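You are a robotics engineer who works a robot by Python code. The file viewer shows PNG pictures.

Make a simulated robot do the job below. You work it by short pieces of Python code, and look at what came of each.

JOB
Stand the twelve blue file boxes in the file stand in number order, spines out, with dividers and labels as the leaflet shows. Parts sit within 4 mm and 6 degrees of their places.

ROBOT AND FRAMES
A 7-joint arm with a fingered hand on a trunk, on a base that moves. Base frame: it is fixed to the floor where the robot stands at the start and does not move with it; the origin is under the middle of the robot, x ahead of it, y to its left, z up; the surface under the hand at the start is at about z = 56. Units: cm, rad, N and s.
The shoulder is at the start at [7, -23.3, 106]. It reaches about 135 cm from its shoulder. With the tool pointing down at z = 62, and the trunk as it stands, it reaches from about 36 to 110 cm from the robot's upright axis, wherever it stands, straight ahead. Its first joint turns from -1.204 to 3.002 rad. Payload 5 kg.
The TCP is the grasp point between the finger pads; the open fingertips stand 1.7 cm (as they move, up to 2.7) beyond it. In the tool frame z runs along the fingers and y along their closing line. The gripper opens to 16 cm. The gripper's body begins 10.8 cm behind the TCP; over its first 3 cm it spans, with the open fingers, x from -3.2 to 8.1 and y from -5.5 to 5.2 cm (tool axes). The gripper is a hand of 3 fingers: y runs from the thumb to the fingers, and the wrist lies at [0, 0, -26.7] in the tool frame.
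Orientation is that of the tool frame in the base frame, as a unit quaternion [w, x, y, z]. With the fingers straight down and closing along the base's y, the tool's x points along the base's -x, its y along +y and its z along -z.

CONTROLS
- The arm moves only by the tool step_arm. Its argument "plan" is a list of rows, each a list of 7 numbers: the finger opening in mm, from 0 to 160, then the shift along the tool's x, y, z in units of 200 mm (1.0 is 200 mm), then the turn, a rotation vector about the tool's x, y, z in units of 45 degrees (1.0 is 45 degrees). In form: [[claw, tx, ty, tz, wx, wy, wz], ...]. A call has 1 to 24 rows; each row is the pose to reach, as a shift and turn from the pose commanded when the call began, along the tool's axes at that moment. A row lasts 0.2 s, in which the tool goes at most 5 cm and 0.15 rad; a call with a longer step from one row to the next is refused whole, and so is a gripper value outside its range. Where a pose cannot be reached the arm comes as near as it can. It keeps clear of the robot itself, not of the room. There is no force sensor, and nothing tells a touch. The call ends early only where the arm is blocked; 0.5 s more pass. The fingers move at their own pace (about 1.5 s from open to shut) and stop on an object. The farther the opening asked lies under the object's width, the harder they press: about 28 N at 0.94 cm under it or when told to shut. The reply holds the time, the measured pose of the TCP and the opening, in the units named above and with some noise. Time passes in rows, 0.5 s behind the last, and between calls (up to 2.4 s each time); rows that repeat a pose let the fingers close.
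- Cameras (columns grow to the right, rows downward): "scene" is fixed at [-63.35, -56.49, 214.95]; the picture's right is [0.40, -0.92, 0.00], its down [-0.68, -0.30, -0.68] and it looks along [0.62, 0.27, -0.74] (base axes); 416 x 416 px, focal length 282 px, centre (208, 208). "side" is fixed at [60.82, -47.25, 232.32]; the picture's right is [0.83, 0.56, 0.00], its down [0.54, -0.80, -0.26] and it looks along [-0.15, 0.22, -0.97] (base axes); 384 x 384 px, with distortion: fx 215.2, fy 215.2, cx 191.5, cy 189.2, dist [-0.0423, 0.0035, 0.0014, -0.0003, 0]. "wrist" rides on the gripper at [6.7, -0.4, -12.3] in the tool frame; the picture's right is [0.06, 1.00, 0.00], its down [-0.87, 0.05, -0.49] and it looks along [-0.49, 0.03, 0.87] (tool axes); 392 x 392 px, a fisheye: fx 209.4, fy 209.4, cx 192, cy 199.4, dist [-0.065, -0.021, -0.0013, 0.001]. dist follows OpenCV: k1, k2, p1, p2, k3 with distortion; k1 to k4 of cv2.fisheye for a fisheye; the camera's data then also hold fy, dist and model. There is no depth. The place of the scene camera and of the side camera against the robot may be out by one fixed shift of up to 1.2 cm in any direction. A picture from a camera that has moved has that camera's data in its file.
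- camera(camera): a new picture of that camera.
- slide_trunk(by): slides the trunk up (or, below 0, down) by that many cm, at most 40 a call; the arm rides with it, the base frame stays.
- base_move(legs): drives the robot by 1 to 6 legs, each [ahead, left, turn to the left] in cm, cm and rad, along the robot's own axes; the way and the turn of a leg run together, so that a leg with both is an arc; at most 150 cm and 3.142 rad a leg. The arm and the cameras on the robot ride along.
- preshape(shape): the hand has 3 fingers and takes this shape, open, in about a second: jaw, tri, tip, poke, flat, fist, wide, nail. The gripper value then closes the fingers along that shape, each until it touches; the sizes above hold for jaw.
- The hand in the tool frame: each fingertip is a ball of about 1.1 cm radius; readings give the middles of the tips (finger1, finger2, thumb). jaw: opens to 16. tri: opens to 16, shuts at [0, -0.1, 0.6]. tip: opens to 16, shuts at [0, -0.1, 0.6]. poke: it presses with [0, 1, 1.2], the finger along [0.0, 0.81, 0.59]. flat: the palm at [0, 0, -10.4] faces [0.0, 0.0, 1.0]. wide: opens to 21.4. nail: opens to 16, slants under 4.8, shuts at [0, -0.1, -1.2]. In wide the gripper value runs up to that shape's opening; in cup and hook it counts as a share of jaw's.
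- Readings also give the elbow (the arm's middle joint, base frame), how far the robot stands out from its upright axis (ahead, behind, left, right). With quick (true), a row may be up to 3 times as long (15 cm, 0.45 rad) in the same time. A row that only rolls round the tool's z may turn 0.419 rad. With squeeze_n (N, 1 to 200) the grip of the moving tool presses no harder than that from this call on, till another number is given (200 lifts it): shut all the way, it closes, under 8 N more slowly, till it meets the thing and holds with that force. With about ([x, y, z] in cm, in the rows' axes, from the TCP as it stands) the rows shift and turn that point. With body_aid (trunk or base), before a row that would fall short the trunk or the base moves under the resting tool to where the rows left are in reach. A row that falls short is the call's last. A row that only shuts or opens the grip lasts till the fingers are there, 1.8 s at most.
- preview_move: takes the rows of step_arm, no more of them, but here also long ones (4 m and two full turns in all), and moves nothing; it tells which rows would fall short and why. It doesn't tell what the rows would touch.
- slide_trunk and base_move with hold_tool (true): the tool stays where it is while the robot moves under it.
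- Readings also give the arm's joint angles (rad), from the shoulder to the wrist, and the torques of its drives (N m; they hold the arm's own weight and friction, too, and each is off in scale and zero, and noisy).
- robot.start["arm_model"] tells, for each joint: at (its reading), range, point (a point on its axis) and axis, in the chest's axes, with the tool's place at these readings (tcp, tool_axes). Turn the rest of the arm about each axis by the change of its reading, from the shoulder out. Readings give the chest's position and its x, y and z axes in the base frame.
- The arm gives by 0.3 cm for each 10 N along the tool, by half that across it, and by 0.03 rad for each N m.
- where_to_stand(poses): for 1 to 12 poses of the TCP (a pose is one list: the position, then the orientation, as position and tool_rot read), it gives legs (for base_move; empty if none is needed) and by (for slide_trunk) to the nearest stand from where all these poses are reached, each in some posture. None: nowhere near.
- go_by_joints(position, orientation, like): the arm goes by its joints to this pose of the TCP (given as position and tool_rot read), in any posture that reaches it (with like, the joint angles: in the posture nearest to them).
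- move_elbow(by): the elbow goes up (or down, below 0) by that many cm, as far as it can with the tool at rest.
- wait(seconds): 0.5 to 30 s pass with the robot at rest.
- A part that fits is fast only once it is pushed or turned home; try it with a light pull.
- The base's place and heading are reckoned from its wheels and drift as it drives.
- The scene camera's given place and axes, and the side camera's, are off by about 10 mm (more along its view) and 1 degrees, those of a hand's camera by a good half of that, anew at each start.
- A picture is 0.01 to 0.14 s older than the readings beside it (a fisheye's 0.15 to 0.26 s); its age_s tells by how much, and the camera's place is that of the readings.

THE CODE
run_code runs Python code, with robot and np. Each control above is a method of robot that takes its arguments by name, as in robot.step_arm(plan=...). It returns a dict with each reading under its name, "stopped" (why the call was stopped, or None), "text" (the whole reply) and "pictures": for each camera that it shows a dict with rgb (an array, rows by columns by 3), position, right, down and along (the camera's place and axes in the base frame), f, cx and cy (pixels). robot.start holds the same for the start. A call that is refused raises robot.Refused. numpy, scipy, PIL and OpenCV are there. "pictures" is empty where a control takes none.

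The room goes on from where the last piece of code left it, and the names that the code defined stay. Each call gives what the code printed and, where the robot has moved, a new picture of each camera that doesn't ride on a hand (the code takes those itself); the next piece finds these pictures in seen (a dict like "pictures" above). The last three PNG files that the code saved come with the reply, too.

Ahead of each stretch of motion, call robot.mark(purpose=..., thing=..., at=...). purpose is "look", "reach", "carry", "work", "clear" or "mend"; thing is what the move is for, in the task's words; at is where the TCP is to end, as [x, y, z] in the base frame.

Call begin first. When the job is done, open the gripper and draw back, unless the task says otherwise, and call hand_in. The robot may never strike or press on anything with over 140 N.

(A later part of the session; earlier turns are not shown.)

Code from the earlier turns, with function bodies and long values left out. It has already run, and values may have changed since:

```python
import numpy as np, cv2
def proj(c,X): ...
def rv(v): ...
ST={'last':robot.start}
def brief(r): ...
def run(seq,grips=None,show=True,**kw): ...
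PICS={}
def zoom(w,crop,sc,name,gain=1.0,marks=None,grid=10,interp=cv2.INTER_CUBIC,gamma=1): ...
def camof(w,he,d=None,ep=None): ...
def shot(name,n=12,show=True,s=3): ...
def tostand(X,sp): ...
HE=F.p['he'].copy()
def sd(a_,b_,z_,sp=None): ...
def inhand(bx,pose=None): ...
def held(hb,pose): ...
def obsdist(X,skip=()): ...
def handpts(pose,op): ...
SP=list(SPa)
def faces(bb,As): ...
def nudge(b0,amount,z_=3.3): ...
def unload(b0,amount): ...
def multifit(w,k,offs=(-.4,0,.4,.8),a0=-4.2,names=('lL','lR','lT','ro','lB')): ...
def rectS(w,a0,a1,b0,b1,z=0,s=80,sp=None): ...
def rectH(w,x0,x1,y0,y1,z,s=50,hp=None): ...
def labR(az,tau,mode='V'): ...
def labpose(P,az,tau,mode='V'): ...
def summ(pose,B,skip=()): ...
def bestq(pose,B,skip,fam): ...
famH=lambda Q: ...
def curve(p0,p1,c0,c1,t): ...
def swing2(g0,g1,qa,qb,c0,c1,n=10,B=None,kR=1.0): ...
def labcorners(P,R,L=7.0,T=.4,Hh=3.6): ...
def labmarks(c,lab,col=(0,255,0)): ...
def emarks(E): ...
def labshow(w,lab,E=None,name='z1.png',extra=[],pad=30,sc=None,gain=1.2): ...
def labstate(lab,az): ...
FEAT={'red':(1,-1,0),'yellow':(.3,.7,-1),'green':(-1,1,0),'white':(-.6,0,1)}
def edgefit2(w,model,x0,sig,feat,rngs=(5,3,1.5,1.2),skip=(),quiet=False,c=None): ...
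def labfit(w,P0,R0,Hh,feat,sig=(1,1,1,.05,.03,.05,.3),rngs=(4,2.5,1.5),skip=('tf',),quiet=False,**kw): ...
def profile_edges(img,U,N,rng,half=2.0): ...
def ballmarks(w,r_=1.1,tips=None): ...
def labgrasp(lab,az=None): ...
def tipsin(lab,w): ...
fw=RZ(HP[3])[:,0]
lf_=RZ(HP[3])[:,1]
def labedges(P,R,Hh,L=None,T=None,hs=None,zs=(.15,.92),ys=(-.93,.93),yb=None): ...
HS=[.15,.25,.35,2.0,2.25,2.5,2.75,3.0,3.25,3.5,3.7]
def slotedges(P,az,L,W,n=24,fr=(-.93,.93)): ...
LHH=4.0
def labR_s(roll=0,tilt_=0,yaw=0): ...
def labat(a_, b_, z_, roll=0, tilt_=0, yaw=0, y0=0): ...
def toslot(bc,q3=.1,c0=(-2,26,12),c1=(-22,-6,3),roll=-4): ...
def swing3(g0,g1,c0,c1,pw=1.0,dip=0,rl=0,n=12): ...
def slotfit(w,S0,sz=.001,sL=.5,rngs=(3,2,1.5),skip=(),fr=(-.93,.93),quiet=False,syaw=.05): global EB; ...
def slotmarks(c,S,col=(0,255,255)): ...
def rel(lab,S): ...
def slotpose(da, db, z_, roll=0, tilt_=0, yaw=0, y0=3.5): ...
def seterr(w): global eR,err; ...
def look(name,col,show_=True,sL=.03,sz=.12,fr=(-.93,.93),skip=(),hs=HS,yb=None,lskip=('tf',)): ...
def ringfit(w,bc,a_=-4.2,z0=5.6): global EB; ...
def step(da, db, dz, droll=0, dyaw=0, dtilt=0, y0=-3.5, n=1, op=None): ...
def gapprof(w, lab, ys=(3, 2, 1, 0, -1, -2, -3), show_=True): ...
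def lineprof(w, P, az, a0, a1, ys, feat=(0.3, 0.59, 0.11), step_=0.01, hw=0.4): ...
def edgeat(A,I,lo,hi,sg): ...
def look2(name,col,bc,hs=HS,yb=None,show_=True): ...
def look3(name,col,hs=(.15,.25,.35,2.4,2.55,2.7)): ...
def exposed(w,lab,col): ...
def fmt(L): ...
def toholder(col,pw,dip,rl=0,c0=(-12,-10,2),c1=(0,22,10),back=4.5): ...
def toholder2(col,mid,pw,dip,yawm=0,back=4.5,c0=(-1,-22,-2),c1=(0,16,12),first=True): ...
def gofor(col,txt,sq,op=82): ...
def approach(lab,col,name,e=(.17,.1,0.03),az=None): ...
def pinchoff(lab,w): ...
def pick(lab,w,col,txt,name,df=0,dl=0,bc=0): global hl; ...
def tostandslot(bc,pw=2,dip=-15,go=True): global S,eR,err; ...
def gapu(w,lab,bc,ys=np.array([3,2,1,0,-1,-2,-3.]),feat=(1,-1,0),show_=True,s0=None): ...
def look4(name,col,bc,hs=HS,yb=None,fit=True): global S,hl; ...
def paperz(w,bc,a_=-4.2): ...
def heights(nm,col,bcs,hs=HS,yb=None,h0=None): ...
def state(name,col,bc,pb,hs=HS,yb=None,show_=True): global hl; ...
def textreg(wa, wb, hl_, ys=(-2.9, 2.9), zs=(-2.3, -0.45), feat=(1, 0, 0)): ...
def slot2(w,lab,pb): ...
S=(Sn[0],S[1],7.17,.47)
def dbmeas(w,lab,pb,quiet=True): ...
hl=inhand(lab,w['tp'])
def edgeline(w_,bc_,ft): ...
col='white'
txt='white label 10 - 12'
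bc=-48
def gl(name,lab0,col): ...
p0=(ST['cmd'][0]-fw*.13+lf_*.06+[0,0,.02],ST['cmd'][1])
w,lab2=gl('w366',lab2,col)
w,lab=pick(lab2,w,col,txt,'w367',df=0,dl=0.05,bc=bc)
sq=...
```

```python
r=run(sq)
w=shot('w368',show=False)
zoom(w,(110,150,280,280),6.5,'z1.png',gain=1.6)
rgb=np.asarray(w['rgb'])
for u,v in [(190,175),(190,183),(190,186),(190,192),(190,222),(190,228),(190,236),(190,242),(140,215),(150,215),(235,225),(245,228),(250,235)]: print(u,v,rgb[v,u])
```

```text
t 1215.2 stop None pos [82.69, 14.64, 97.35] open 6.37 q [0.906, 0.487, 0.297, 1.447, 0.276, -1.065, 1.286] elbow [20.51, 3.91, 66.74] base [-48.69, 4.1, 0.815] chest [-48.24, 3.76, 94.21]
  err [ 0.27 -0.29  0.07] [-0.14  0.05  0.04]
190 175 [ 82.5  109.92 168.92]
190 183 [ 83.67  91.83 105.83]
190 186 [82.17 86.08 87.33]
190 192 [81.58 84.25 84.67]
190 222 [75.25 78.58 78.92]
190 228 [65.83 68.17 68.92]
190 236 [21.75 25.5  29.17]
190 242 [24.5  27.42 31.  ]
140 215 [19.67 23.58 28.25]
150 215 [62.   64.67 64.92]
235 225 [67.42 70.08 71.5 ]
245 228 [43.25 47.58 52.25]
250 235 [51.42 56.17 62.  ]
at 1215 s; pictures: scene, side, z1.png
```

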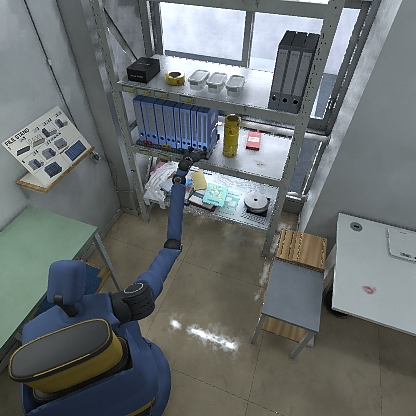

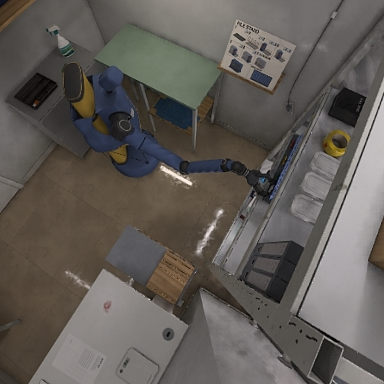

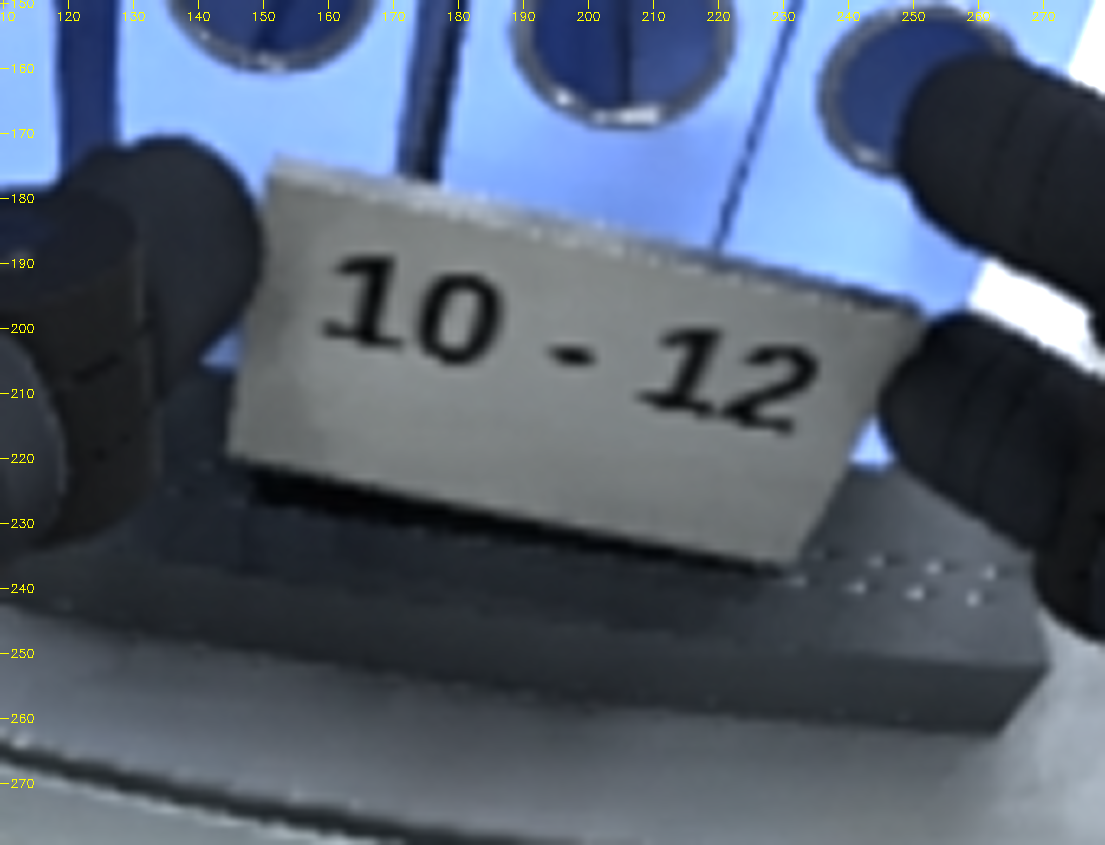

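```python
FEAT['white_h']=FEAT['white']; FEAT['white']=(1,0,-.5)
textreg(PICS['w367'],w,hl)
w,lab=state('w369',col,bc,-48.05); Sn,C=dbmeas(w,lab,-48.05); print(tostand(Sn[0],SP))
labshow(w,lab,None,extra=slotmarks(camof(w,HE),Sn),pad=18,gain=1.6)
```

```text
shift [0.13 0.02 0.01] turn deg [ 0.29  2.62 -0.06] rms 5.34
x [0.191, -0.061, 0.005, 0.014, 0.064, 0.008, 0.0] sd [0.025, 0.014, 0.019, 0.004, 0.004, 0.005, 0.001]
   {'tr': (15, -0.01, 8), 'bo': (24, -0.03, 12), 'le': (10, 0.01, 8), 'ri': (11, 0.04, 8)}
base -2.506 slot front -0.145 (2.361) [-0.14 -0.16 -0.15 -0.13 -0.14 -0.15 -0.2 ] u [0.64 0.57 0.49 0.42 0.35 0.27 0.2 ] ends L,R [0.68 0.16]
corner heights L,R [1.52 0.88] k 0.83 delta* R -0.571  (at y=2: -0.585) yaw 0.59 roll 5.20 tilt 3.76 tips [[0.21, -3.39, 1.81], [0.01, -4.33, -0.95], [-0.15, 4.62, -1.3]]
base -2.506 slot front -0.145 (2.361) [-0.14 -0.16 -0.15 -0.13 -0.14 -0.15 -0.2 ] u [0.64 0.57 0.49 0.42 0.35 0.27 0.2 ] ends L,R [0.68 0.16]
bottom left (a,b-3.5,z) [-0.743, 0.306, 1.571]  right (a,b+3.5,z) [-0.665, 0.335, 0.935]  top [-0.44, -0.04, 5.23] yaw 0.65 roll 5.20 tilt 3.76
[[ -6.55 -48.28   0.34]]
at 1215 s; pictures: z2.png, z1.png
```

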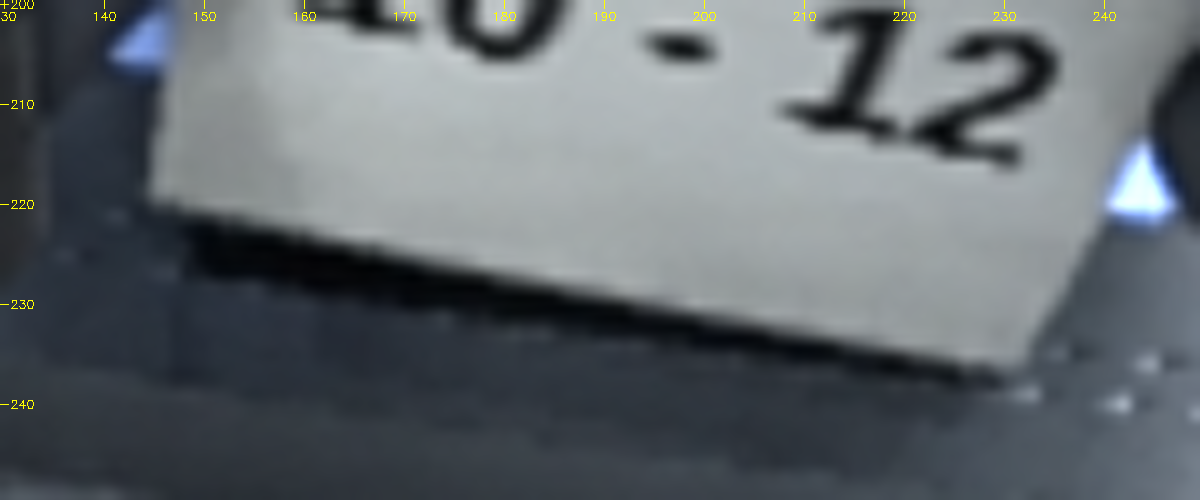

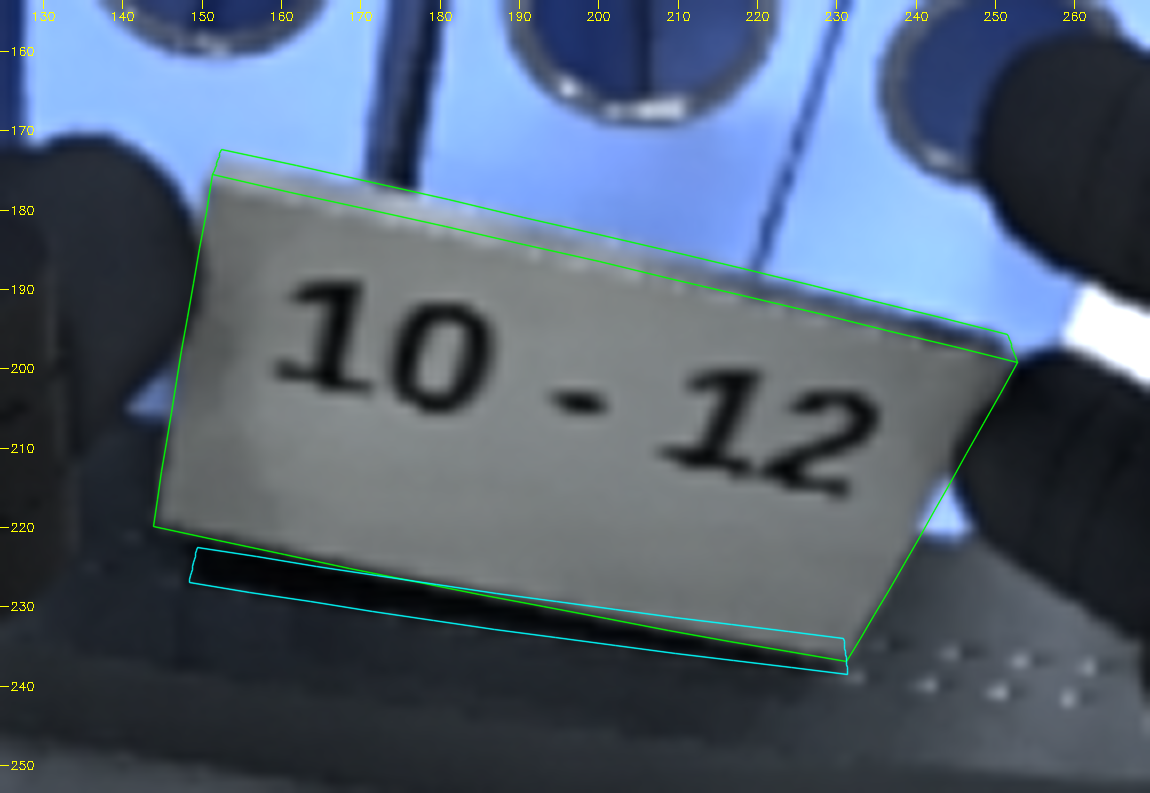

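```python
FEAT['white']={'tr':(1,0,-1),'bo':(1,0,-.3),'*':(1,0,-.5)}
w,lab=state('w369b',col,bc,-48.05); Sn,C=dbmeas(w,lab,-48.05); print(tostand(Sn[0],SP))
```

```text
x [0.175, -0.037, -0.005, 0.008, 0.056, 0.001, 0.0] sd [0.025, 0.017, 0.018, 0.005, 0.004, 0.006, 0.001]
   {'tr': (22, -0.02, 19), 'bo': (24, -0.01, 17), 'le': (10, 0.01, 9), 'ri': (11, 0.05, 8)}
base -2.507 slot front -0.144 (2.363) [-0.14 -0.16 -0.14 -0.13 -0.14 -0.16 -0.2 ] u [0.64 0.57 0.49 0.42 0.35 0.27 0.2 ] ends L,R [0.67 0.17]
corner heights L,R [1.49 0.89] k 0.83 delta* R -0.576  (at y=2: -0.564) yaw 0.20 roll 4.84 tilt 3.33 tips [[0.26, -3.43, 1.8], [0.05, -4.35, -0.96], [-0.18, 4.6, -1.26]]
base -2.507 slot front -0.144 (2.363) [-0.14 -0.16 -0.14 -0.13 -0.14 -0.16 -0.2 ] u [0.64 0.57 0.49 0.42 0.35 0.27 0.2 ] ends L,R [0.67 0.17]
bottom left (a,b-3.5,z) [-0.707, 0.315, 1.536]  right (a,b+3.5,z) [-0.675, 0.34, 0.944]  top [-0.46, -0.01, 5.22] yaw 0.26 roll 4.84 tilt 3.33
[[ -6.55 -48.29   0.34]]
at 1215 s; pictures: z1.png, z2.png
```

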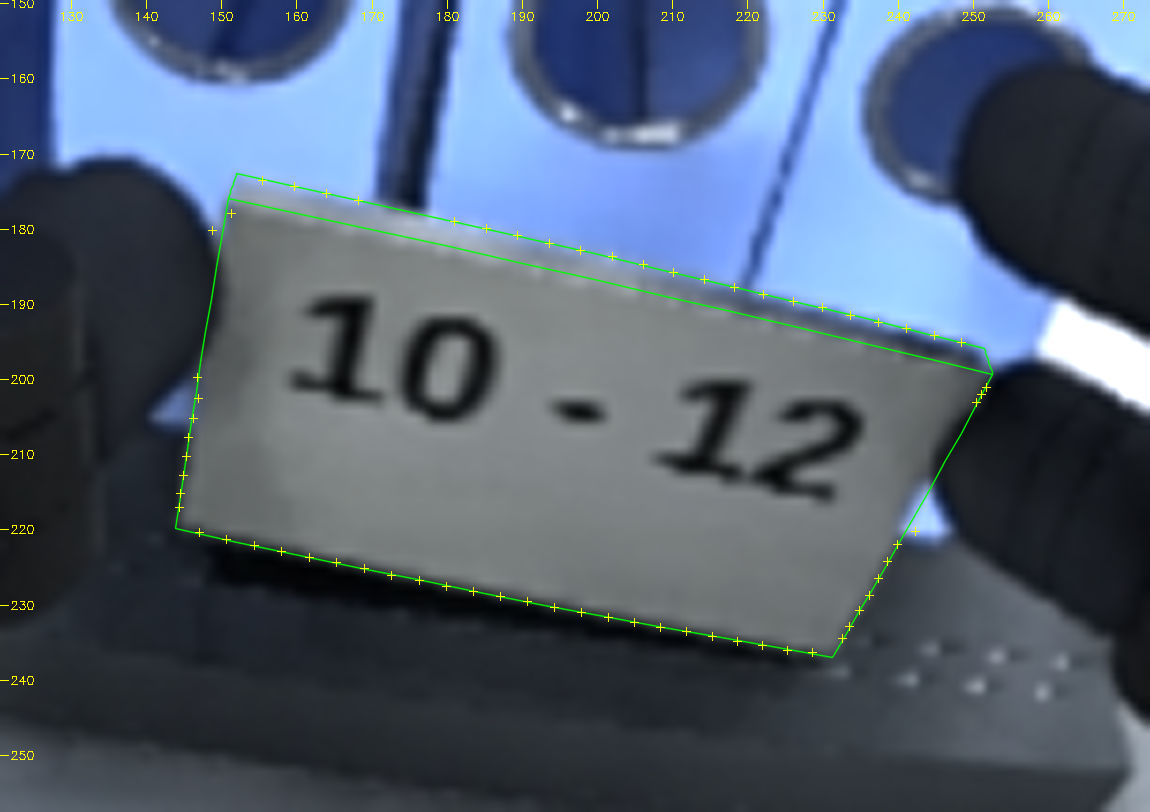

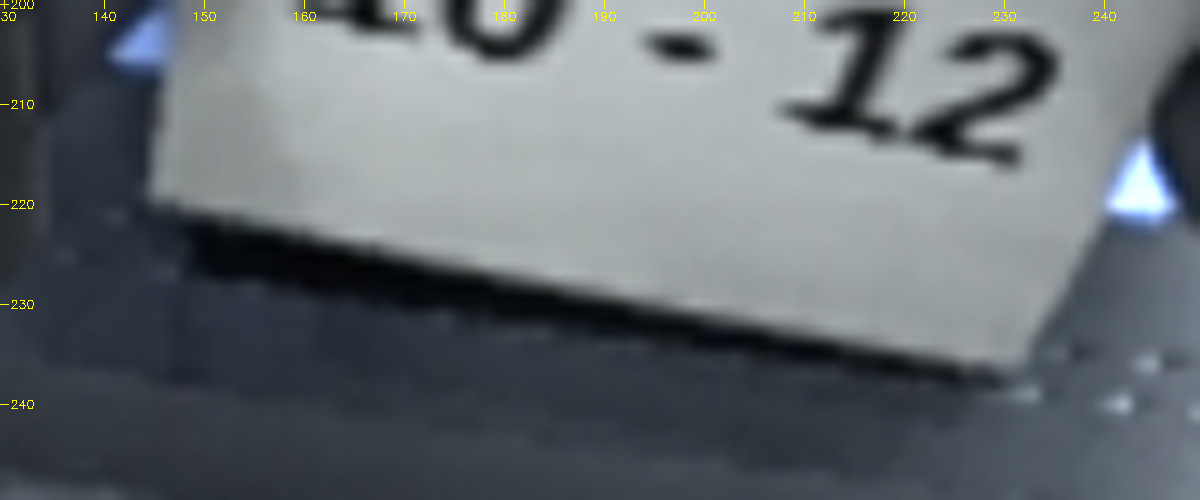

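```python
hl=inhand(lab,w['tp']); S=(Sn[0],S[1],7.17,.47)
r=run(step(.32,-.03,-.2,dtilt=-1.2)+step(.6,-.06,-.45,dtilt=-2.2))
w,lab=state('w370',col,bc,-48.05); Sn,C=dbmeas(w,lab,-48.05)
```

```text
t 1216.8 stop None pos [83.07, 14.75, 96.91] open 6.37 q [0.888, 0.475, 0.314, 1.445, 0.26, -1.002, 1.292] elbow [20.29, 4.31, 65.75] base [-48.7, 4.1, 0.815] chest [-48.25, 3.77, 94.21]
  err [ 0.21 -0.16  0.09] [ 0.03 -0.27  0.08]
x [0.017, 0.005, -0.01, -0.001, 0.003, -0.005, -0.0] sd [0.025, 0.015, 0.016, 0.004, 0.004, 0.006, 0.001]
   {'tr': (23, -0.01, 19), 'bo': (24, 0.01, 12), 'le': (11, -0.01, 8), 'ri': (9, 0.02, 7)}
base -2.800 slot front -0.459 (2.341) [-0.47 -0.45 -0.47 -0.46 -0.45 -0.46 -0.45] u [1.24 1.14 1.06 0.99 0.91 0.84 0.76] ends L,R [1.26 0.71]
corner heights L,R [1.25 0.65] k 0.90 delta* R 0.125  (at y=2: 0.132) yaw 0.13 roll 4.89 tilt 0.98 tips [[0.26, -3.43, 1.8], [0.05, -4.35, -0.96], [-0.21, 4.6, -1.24]]
base -2.800 slot front -0.459 (2.341) [-0.47 -0.45 -0.47 -0.46 -0.45 -0.46 -0.45] u [1.24 1.14 1.06 0.99 0.91 0.84 0.76] ends L,R [1.26 0.71]
bottom left (a,b-3.5,z) [0.003, 0.216, 1.299]  right (a,b+3.5,z) [0.025, 0.241, 0.703]  top [0.08, -0.11, 4.99] yaw 0.18 roll 4.89 tilt 0.99
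at 1217 s; pictures: scene, side, z1.png, z2.png
```

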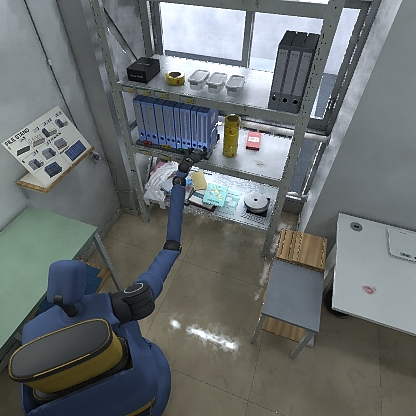

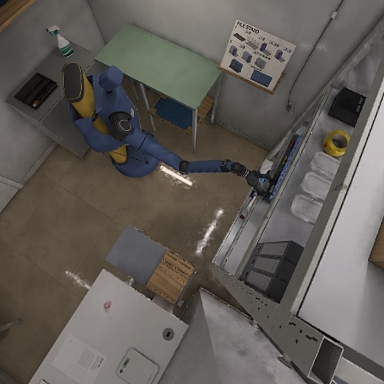

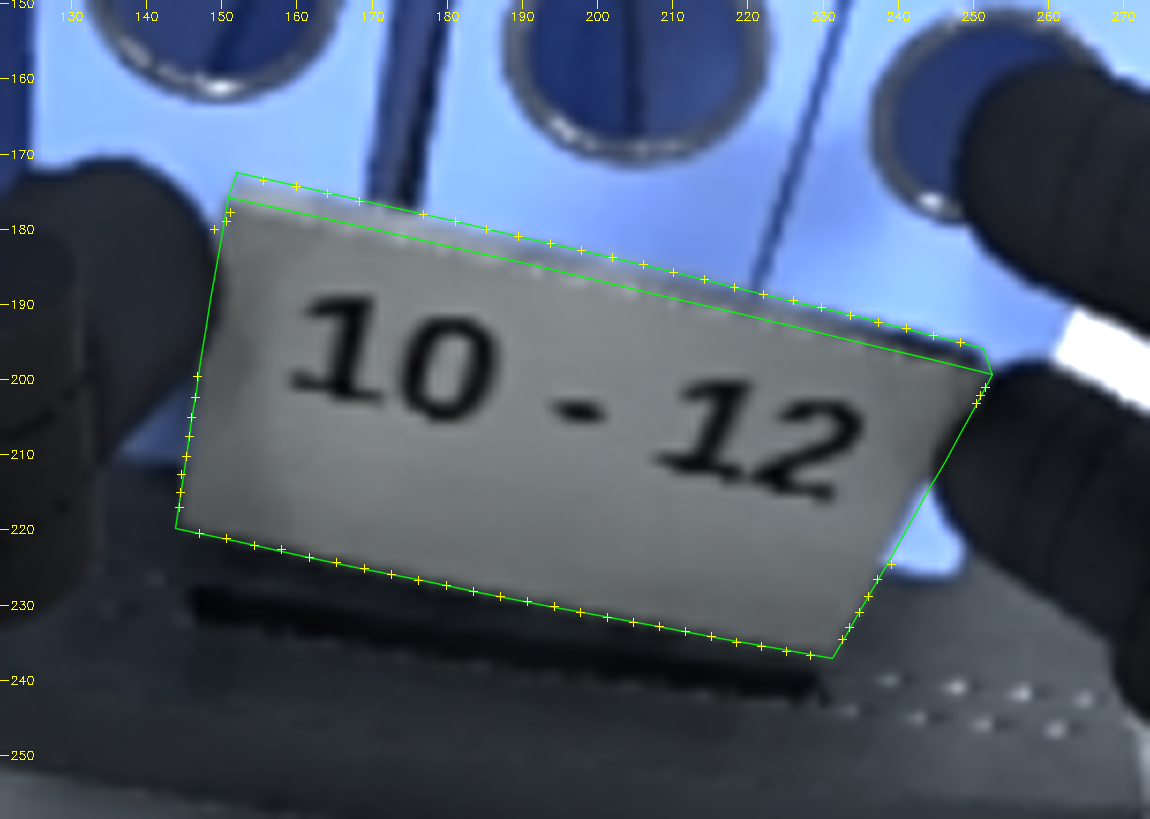

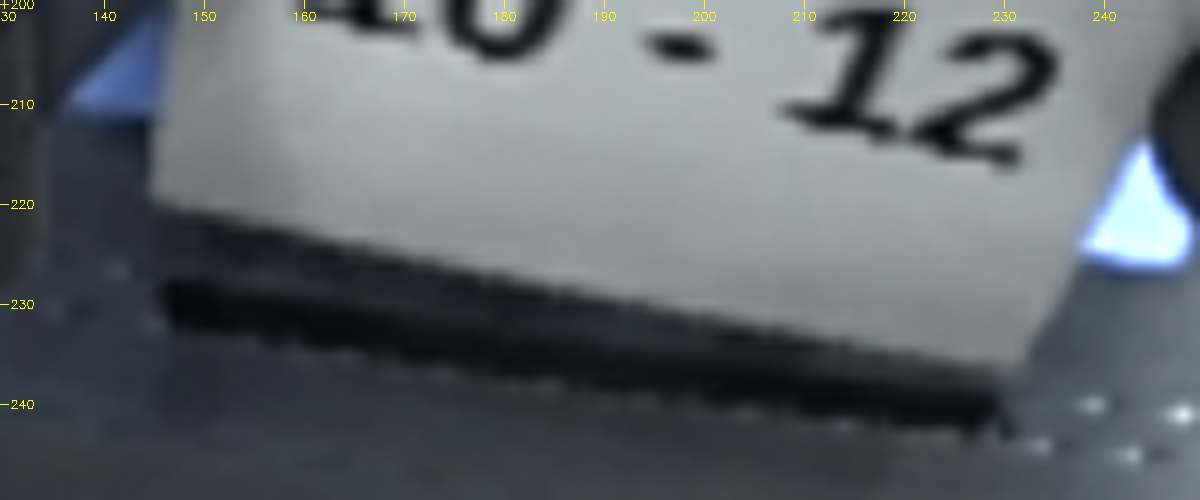

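```python
S=(Sn[0],S[1],7.17,.47); hl=inhand(lab,w['tp'])
r=run(step(0.0,0,-.3)+step(.0,0,-.58))
w,lab=state('w371',col,bc,-48.05); Sn,C=dbmeas(w,lab,-48.05)
```

```text
t 1217.5 stop None pos [82.95, 14.89, 96.32] open 6.37 q [0.88, 0.469, 0.319, 1.45, 0.258, -0.997, 1.292] elbow [19.89, 4.02, 65.56] base [-48.69, 4.1, 0.815] chest [-48.24, 3.76, 94.21]
  err [ 0.09 -0.02  0.08] [ 0.05 -0.26  0.24]
x [-0.005, -0.0, 0.007, 0.0, 0.001, 0.002, 0.0] sd [0.025, 0.016, 0.016, 0.005, 0.004, 0.006, 0.001]
   {'tr': (23, 0.01, 20), 'bo': (24, 0.03, 13), 'le': (10, -0.02, 8), 'ri': (10, -0.01, 7)}
base -2.973 slot front -0.576 (2.397) [-0.57 -0.57 -0.59 -0.57 -0.58 -0.6  -0.61] u [0.68 0.59 0.51 0.44 0.37 0.29 0.22] ends L,R [0.71 0.18]
corner heights L,R [0.83 0.24] k 0.91 delta* R -0.037  (at y=2: -0.045) yaw 0.30 roll 4.85 tilt 1.07 tips [[0.25, -3.43, 1.8], [0.05, -4.35, -0.97], [-0.2, 4.6, -1.25]]
base -2.973 slot front -0.576 (2.397) [-0.57 -0.57 -0.59 -0.57 -0.58 -0.6  -0.61] u [0.68 0.59 0.51 0.44 0.37 0.29 0.22] ends L,R [0.71 0.18]
bottom left (a,b-3.5,z) [-0.137, 0.253, 0.882]  right (a,b+3.5,z) [-0.094, 0.278, 0.289]  top [-0.04, -0.07, 4.57] yaw 0.36 roll 4.85 tilt 1.08
at 1218 s; pictures: scene, side, z1.png, z2.png
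```

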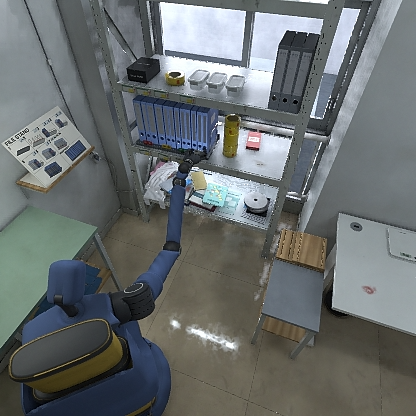

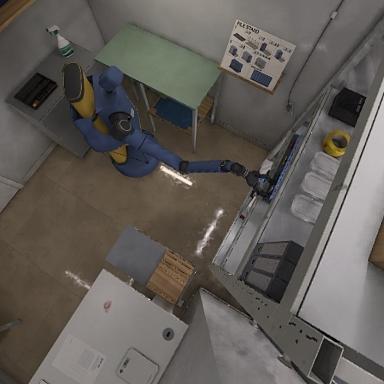

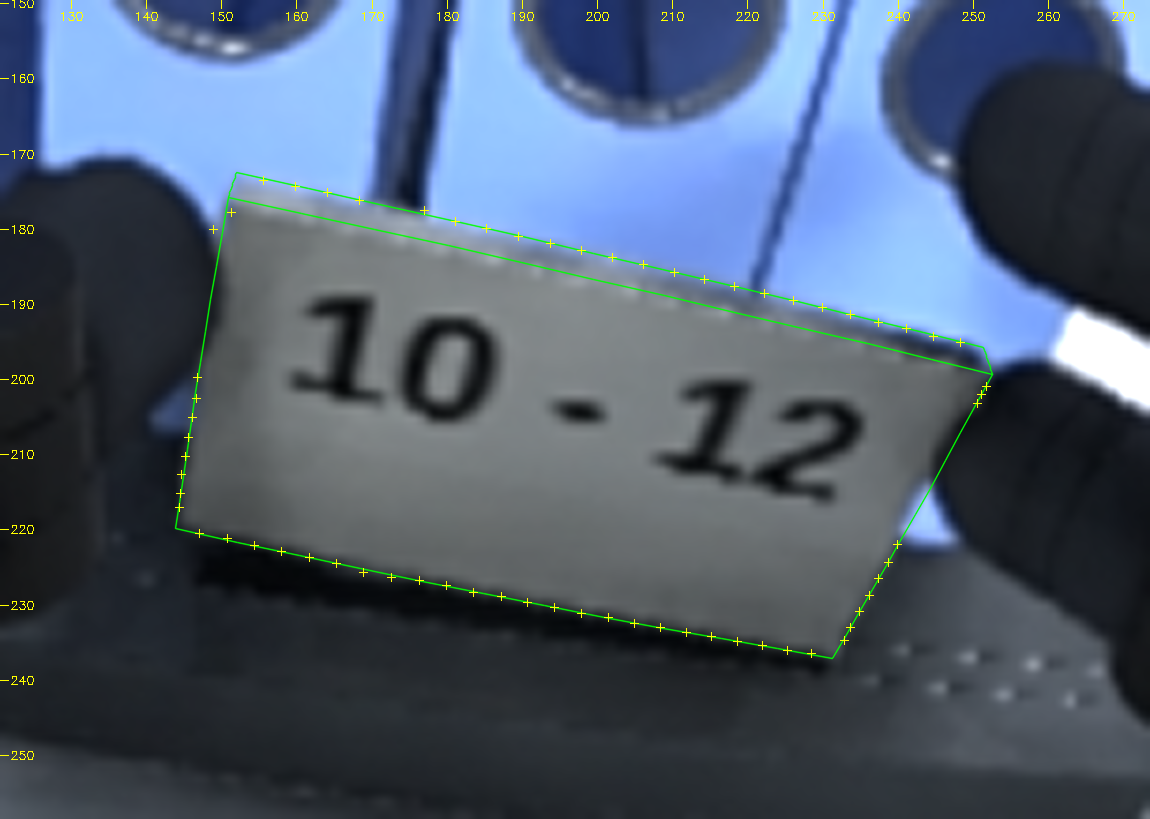

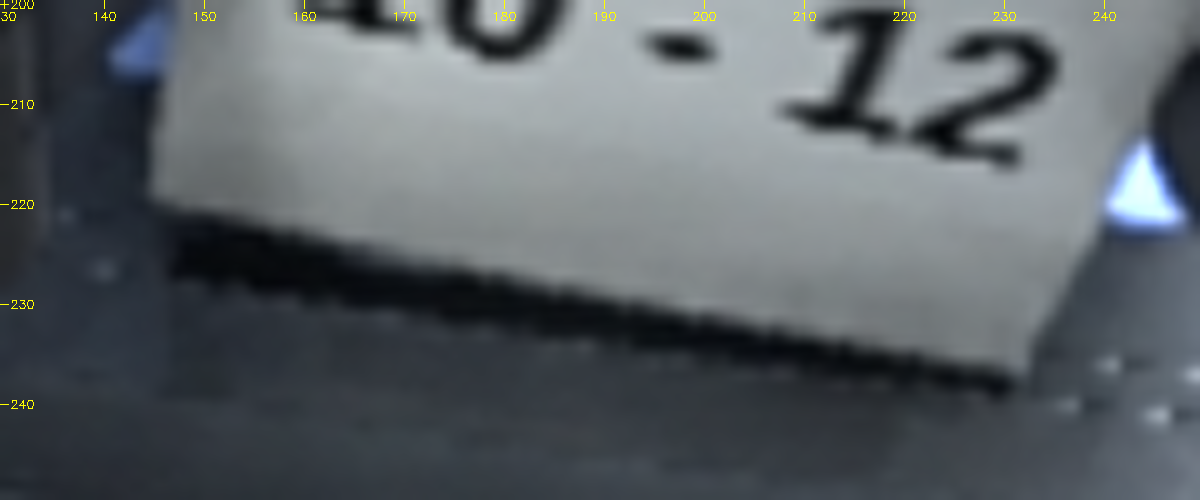

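```python
print(col,bc,ST['grip'],list(PICS)[-4:]); brief(ST['last'])
w,lab=state('w371b',col,bc,-48.05); Sn,C=dbmeas(w,lab,-48.05)
```

```text
white -48 63 ['w369', 'w369b', 'w370', 'w371']
t 1217.5 stop None pos [82.95, 14.89, 96.32] open 6.37 q [0.88, 0.469, 0.319, 1.45, 0.258, -0.997, 1.292] elbow [19.89, 4.02, 65.56] base [-48.69, 4.1, 0.815] chest [-48.24, 3.76, 94.21]
x [-0.007, 0.0, 0.008, -0.0, 0.001, 0.001, -0.0] sd [0.025, 0.016, 0.016, 0.005, 0.004, 0.006, 0.001]
   {'tr': (23, 0.01, 20), 'bo': (24, 0.02, 13), 'le': (10, -0.02, 8), 'ri': (10, -0.01, 7)}
base -2.974 slot front -0.575 (2.398) [-0.57 -0.57 -0.58 -0.58 -0.57 -0.6  -0.62] u [0.68 0.59 0.51 0.43 0.37 0.29 0.22] ends L,R [0.71 0.18]
corner heights L,R [0.83 0.24] k 0.91 delta* R -0.040  (at y=2: -0.045) yaw 0.28 roll 4.84 tilt 1.06 tips [[0.26, -3.43, 1.8], [0.06, -4.35, -0.97], [-0.2, 4.6, -1.25]]
base -2.974 slot front -0.575 (2.398) [-0.57 -0.57 -0.58 -0.58 -0.57 -0.6  -0.62] u [0.68 0.59 0.51 0.43 0.37 0.29 0.22] ends L,R [0.71 0.18]
bottom left (a,b-3.5,z) [-0.137, 0.252, 0.882]  right (a,b+3.5,z) [-0.097, 0.277, 0.291]  top [-0.04, -0.07, 4.57] yaw 0.33 roll 4.84 tilt 1.06
at 1218 s; pictures: z1.png, z2.png
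```

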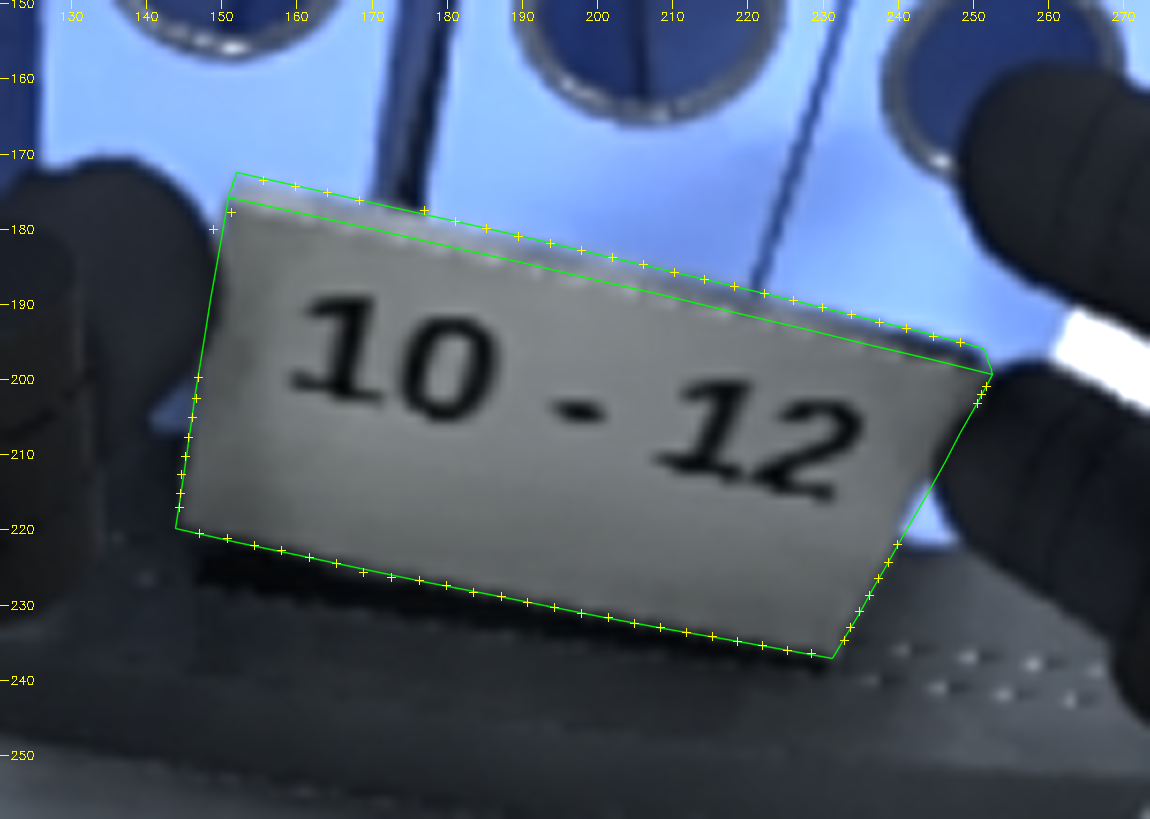

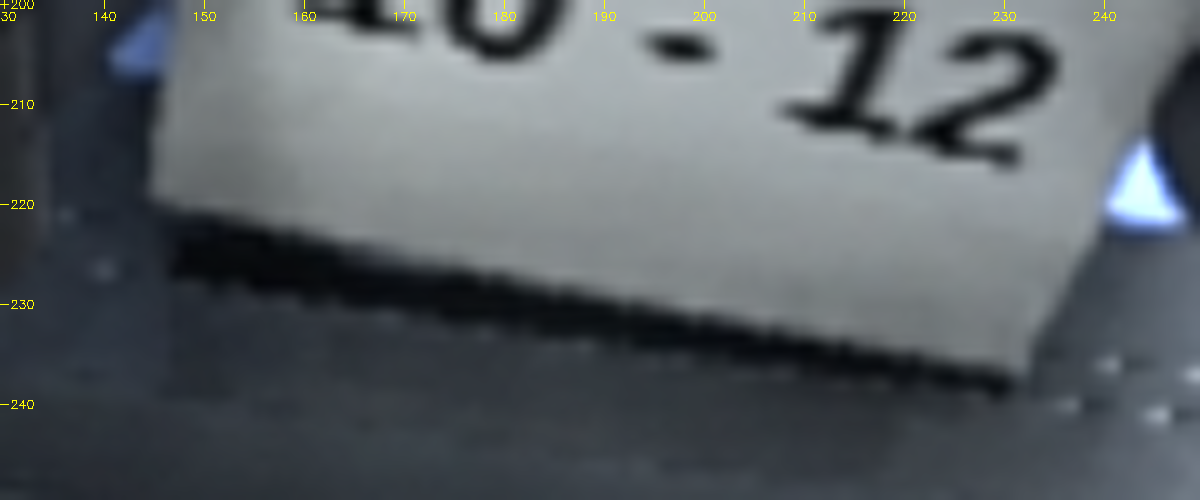

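```python
robot.mark(purpose='carry',thing=txt,at=[float(x) for x in step(.2,-.25,-1.4)[0][0]])
r=run(step(.2,0,-.14))
w,lab=state('w372',col,bc,-48.05); Sn,C=dbmeas(w,lab,-48.05)
```

```text
t 1218.0 stop None pos [83.18, 14.75, 96.14] open 6.37 q [0.881, 0.469, 0.321, 1.443, 0.255, -0.991, 1.292] elbow [19.96, 4.22, 65.42] base [-48.69, 4.1, 0.815] chest [-48.24, 3.76, 94.21]
  err [ 0.12 -0.18  0.04] [-0.04 -0.17  0.33]
x [-0.027, 0.002, 0.019, -0.0, -0.006, 0.005, -0.0] sd [0.024, 0.016, 0.016, 0.004, 0.004, 0.006, 0.001]
   {'tr': (23, 0.0, 20), 'bo': (24, 0.01, 12), 'le': (10, -0.01, 7), 'ri': (11, 0.0, 7)}
base -2.936 slot front -0.362 (2.574) [-0.37 -0.35 -0.36 -0.35 -0.39 -0.4  -0.6 ] u [0.51 0.44 0.36 0.29 0.22 0.16 0.12] ends L,R [0.54 0.07]
corner heights L,R [ 0.57 -0.02] k 0.91 delta* R 0.084  (at y=2: 0.039) yaw 0.52 roll 4.80 tilt 0.67 tips [[0.28, -3.44, 1.78], [0.05, -4.35, -0.98], [-0.17, 4.6, -1.26]]
base -2.936 slot front -0.362 (2.574) [-0.37 -0.35 -0.36 -0.35 -0.39 -0.4  -0.6 ] u [0.51 0.44 0.36 0.29 0.22 0.16 0.12] ends L,R [0.54 0.07]
bottom left (a,b-3.5,z) [-0.053, 0.22, 0.615]  right (a,b+3.5,z) [0.018, 0.245, 0.029]  top [0.03, -0.1, 4.31] yaw 0.58 roll 4.80 tilt 0.68
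at 1218 s; pictures: scene, side, z1.png, z2.png
```

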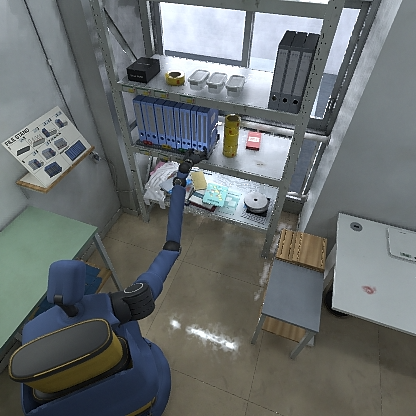

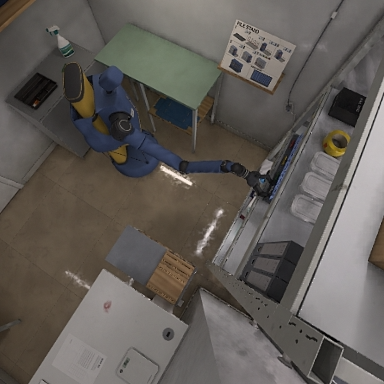

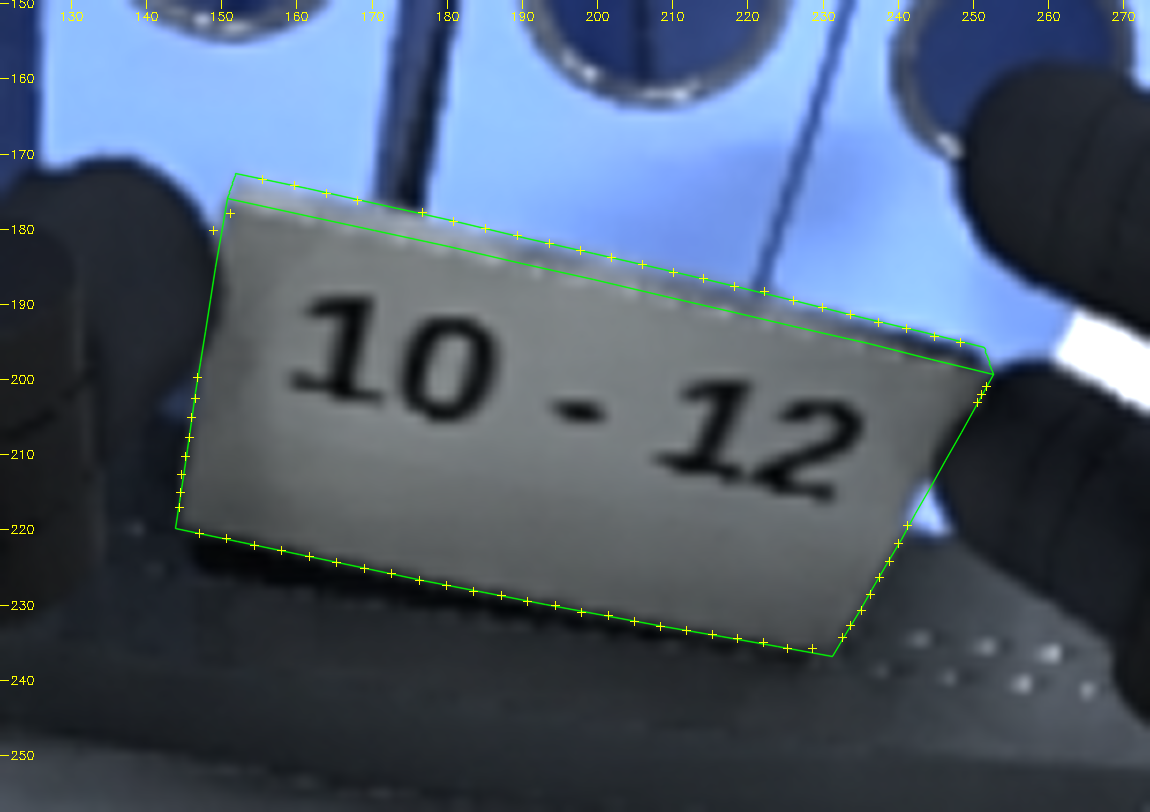

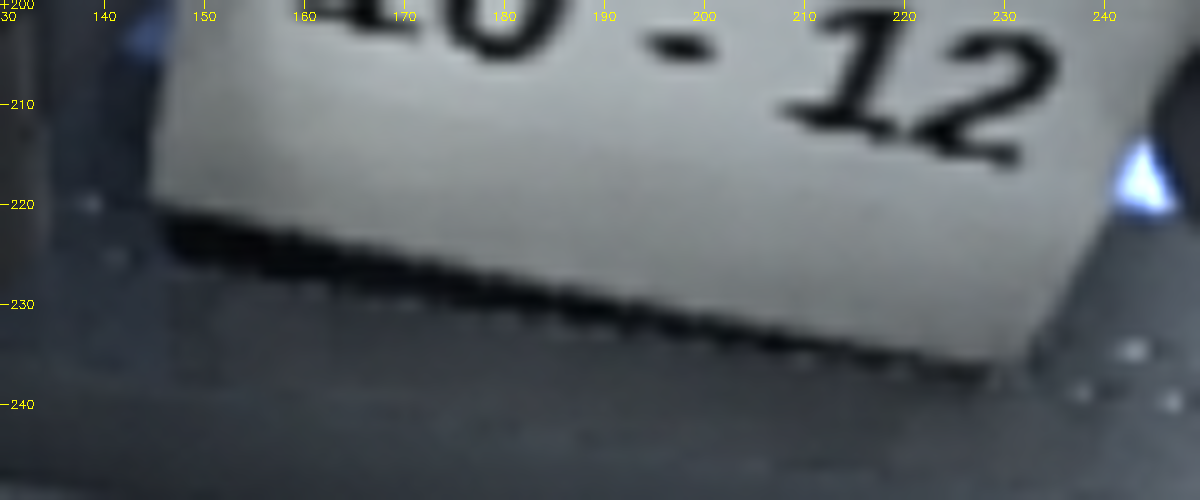

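```python
robot.mark(purpose='work',thing=txt,at=[float(x) for x in step(.1,-.25,-1.2)[0][0]])
r=run(step(.08,0,-.09)+step(.1,0,-.2)+step(.1,-.02,-.33))
w,lab=look3('w373',col); textreg(PICS['w372'],w,hl); zoom(w,(130,200,250,250),10,'z2.png',gain=2.2)
C=tostand(np.array([[0,3.5,-4],[0,-3.5,-4]])@lab[1].T+lab[0],SP); print('corner heights',(9.53-(paperz(w,-48.05)-C[:,2])).round(2))
edgeline(w,bc,FEAT[col]['bo'])
```

```text
t 1218.9 stop None pos [83.2, 14.84, 95.66] open 6.37 q [0.878, 0.468, 0.326, 1.442, 0.251, -0.986, 1.292] elbow [19.71, 4.13, 65.66] base [-48.69, 4.1, 0.815] chest [-48.25, 3.76, 94.21]
  err [ 0.03 -0.08 -0.11] [-0.04 -0.17  0.33]
x [-0.003, 0.014, 0.022, -0.003, 0.014, -0.002, 0.0] sd [0.037, 0.015, 0.024, 0.004, 0.01, 0.005, 0.001]
   {'tr': (23, 0.01, 20), 'le': (6, -0.08, 8), 'ri': (6, -0.14, 8)}
bottom left (a,b-3.5,z) [0.125, 0.179, 0.123]  right (a,b+3.5,z) [0.153, 0.202, -0.441]  top [0.27, -0.13, 3.83] yaw 0.23 roll 4.61 tilt 1.85
tips [[0.24, -3.45, 1.77], [0.08, -4.36, -1.0], [-0.2, 4.59, -1.25]]
shift [-0.01  0.   -0.01] turn deg [0.44 4.45 0.46] rms 3.95
corner heights [ 0.28 -0.29]
pb -3.093 
 le-pb [2.72 2.69 2.66 2.64 2.61 2.59 2.56 2.54 2.5  2.45 2.38 2.35 2.35 2.42 3.  ] 
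 sf-pb [2.41 2.39 2.38 2.38 2.36 2.35 2.35 2.33 2.06 2.09 2.1  2.03 2.05 2.1  2.05]
at 1219 s; pictures: scene, side, z1.png, z2.png
```

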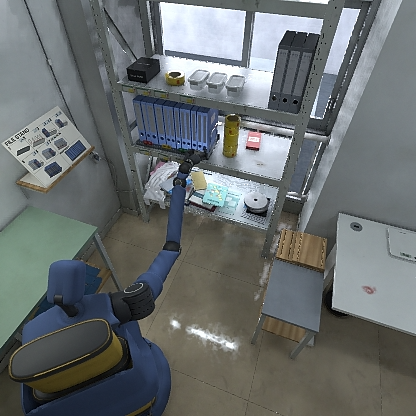

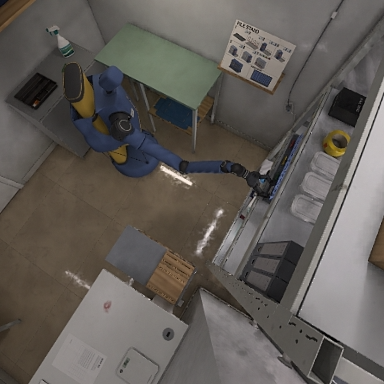

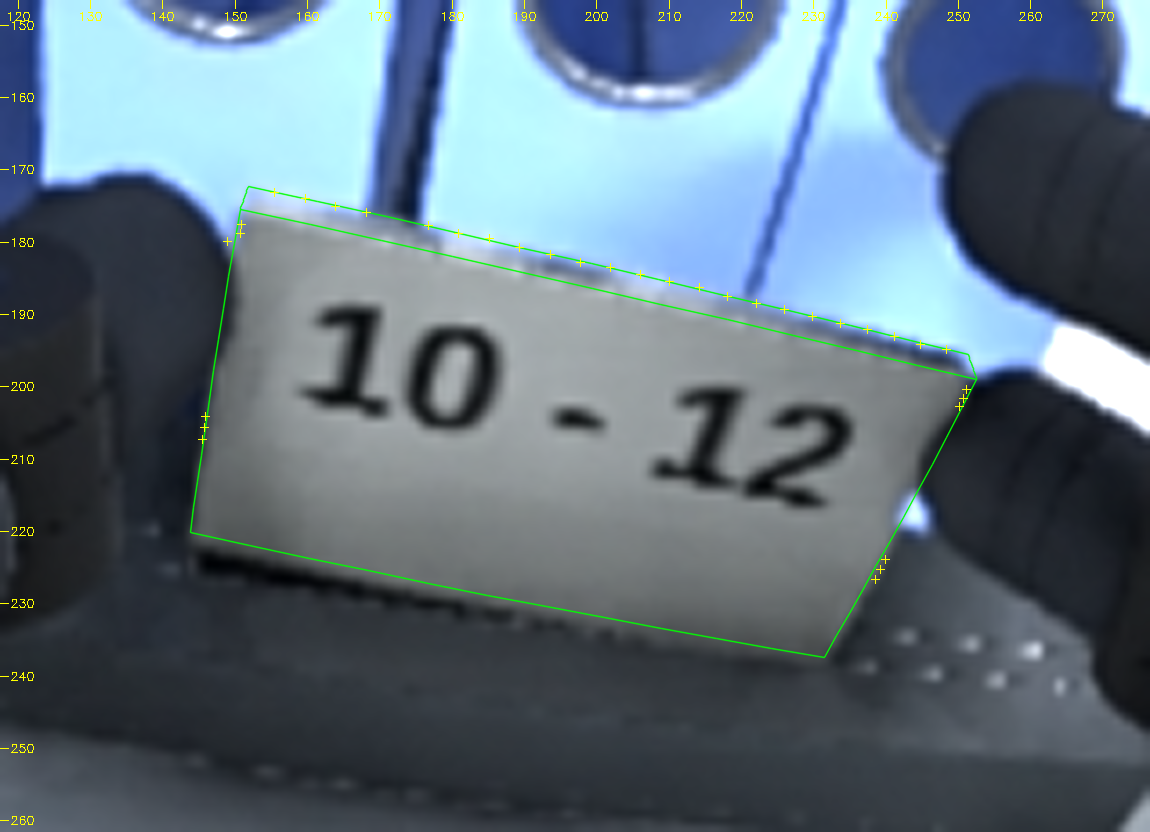

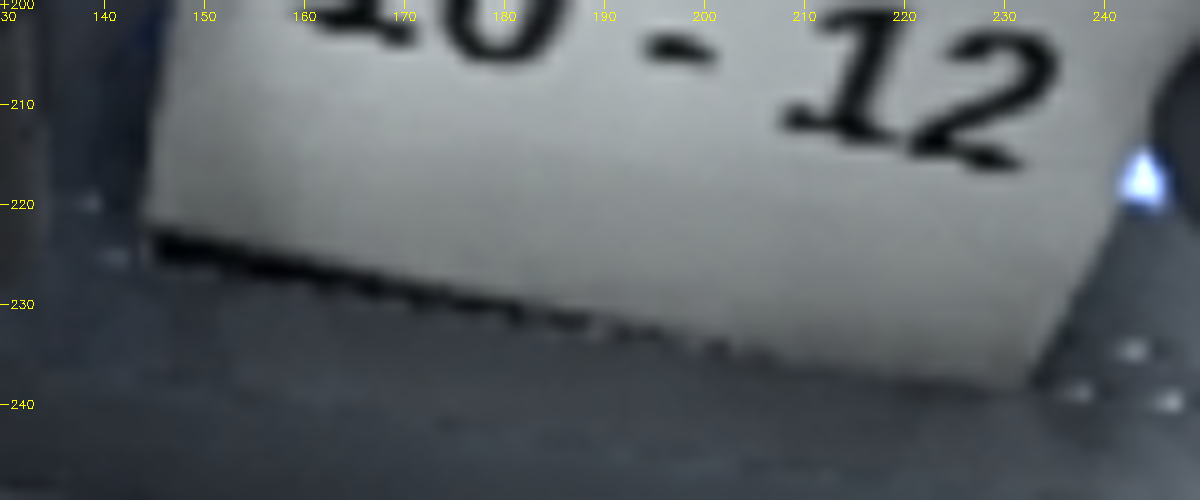

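```python
l0=held(hl,w['tp']); Rg=l0[1]@rv(np.radians([0,4,0])); P0=l0[0]+l0[1]@[0,0,-1.1]-Rg@np.array([0,0,-1.1])
lab,E=labfit(w,P0,Rg,LHH,col,sig=(.1,.1,.2,.05,.04,.02,.001),hs=HS,yb=(.1,.93),rngs=(4,3,2,1.5)); rel(lab,S); print(tipsin(lab,w))
C=tostand(np.array([[-.2,3.5,-4],[-.2,-3.5,-4]])@lab[1].T+lab[0],SP); print('front corner heights',(9.53-(paperz(w,-48.05)-C[:,2])).round(2))
c=camof(w,HE); z0=paperz(w,-48.05)-9.53
u,s0,e_=gapu(w,lab,bc,feat=FEAT[col]['bo'])
fr=proj(c,np.array([sd(-6.35+s0,bc+y,0,SP) for y in np.linspace(-5.5,4.5,30)]))
zoom(w,(136,208,256,248),9.5,'z1.png',gain=2.2,marks=labmarks(c,lab)+[(fr,(255,0,0),1)])
zoom(w,(196,224,250,246),21,'z2.png',gain=2.4)
```

```text
x [-0.011, 0.007, -0.006, -0.003, 0.006, -0.001, -0.0] sd [0.032, 0.015, 0.017, 0.004, 0.006, 0.007, 0.001]
   {'tr': (23, 0.02, 20), 'bo': (24, 0.0, 11), 'le': (11, 0.02, 8), 'ri': (11, -0.06, 7)}
bottom left (a,b-3.5,z) [-0.059, 0.174, 0.108]  right (a,b+3.5,z) [-0.023, 0.197, -0.458]  top [0.34, -0.13, 3.79] yaw 0.29 roll 4.63 tilt 5.39
[[0.06, -3.44, 1.81], [0.07, -4.35, -0.96], [-0.19, 4.59, -1.24]]
front corner heights [ 0.28 -0.28]
base -3.100 slot front -0.600 (2.500) [-0.7  -0.71 -0.74 -0.77 -1.   -1.07 -0.99] u [ 0.17  0.11  0.06  0.01 -0.08 -0.18 -0.11] ends L,R [ 0.2 -0.2]
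at 1219 s; pictures: z1.png, z2.png
```

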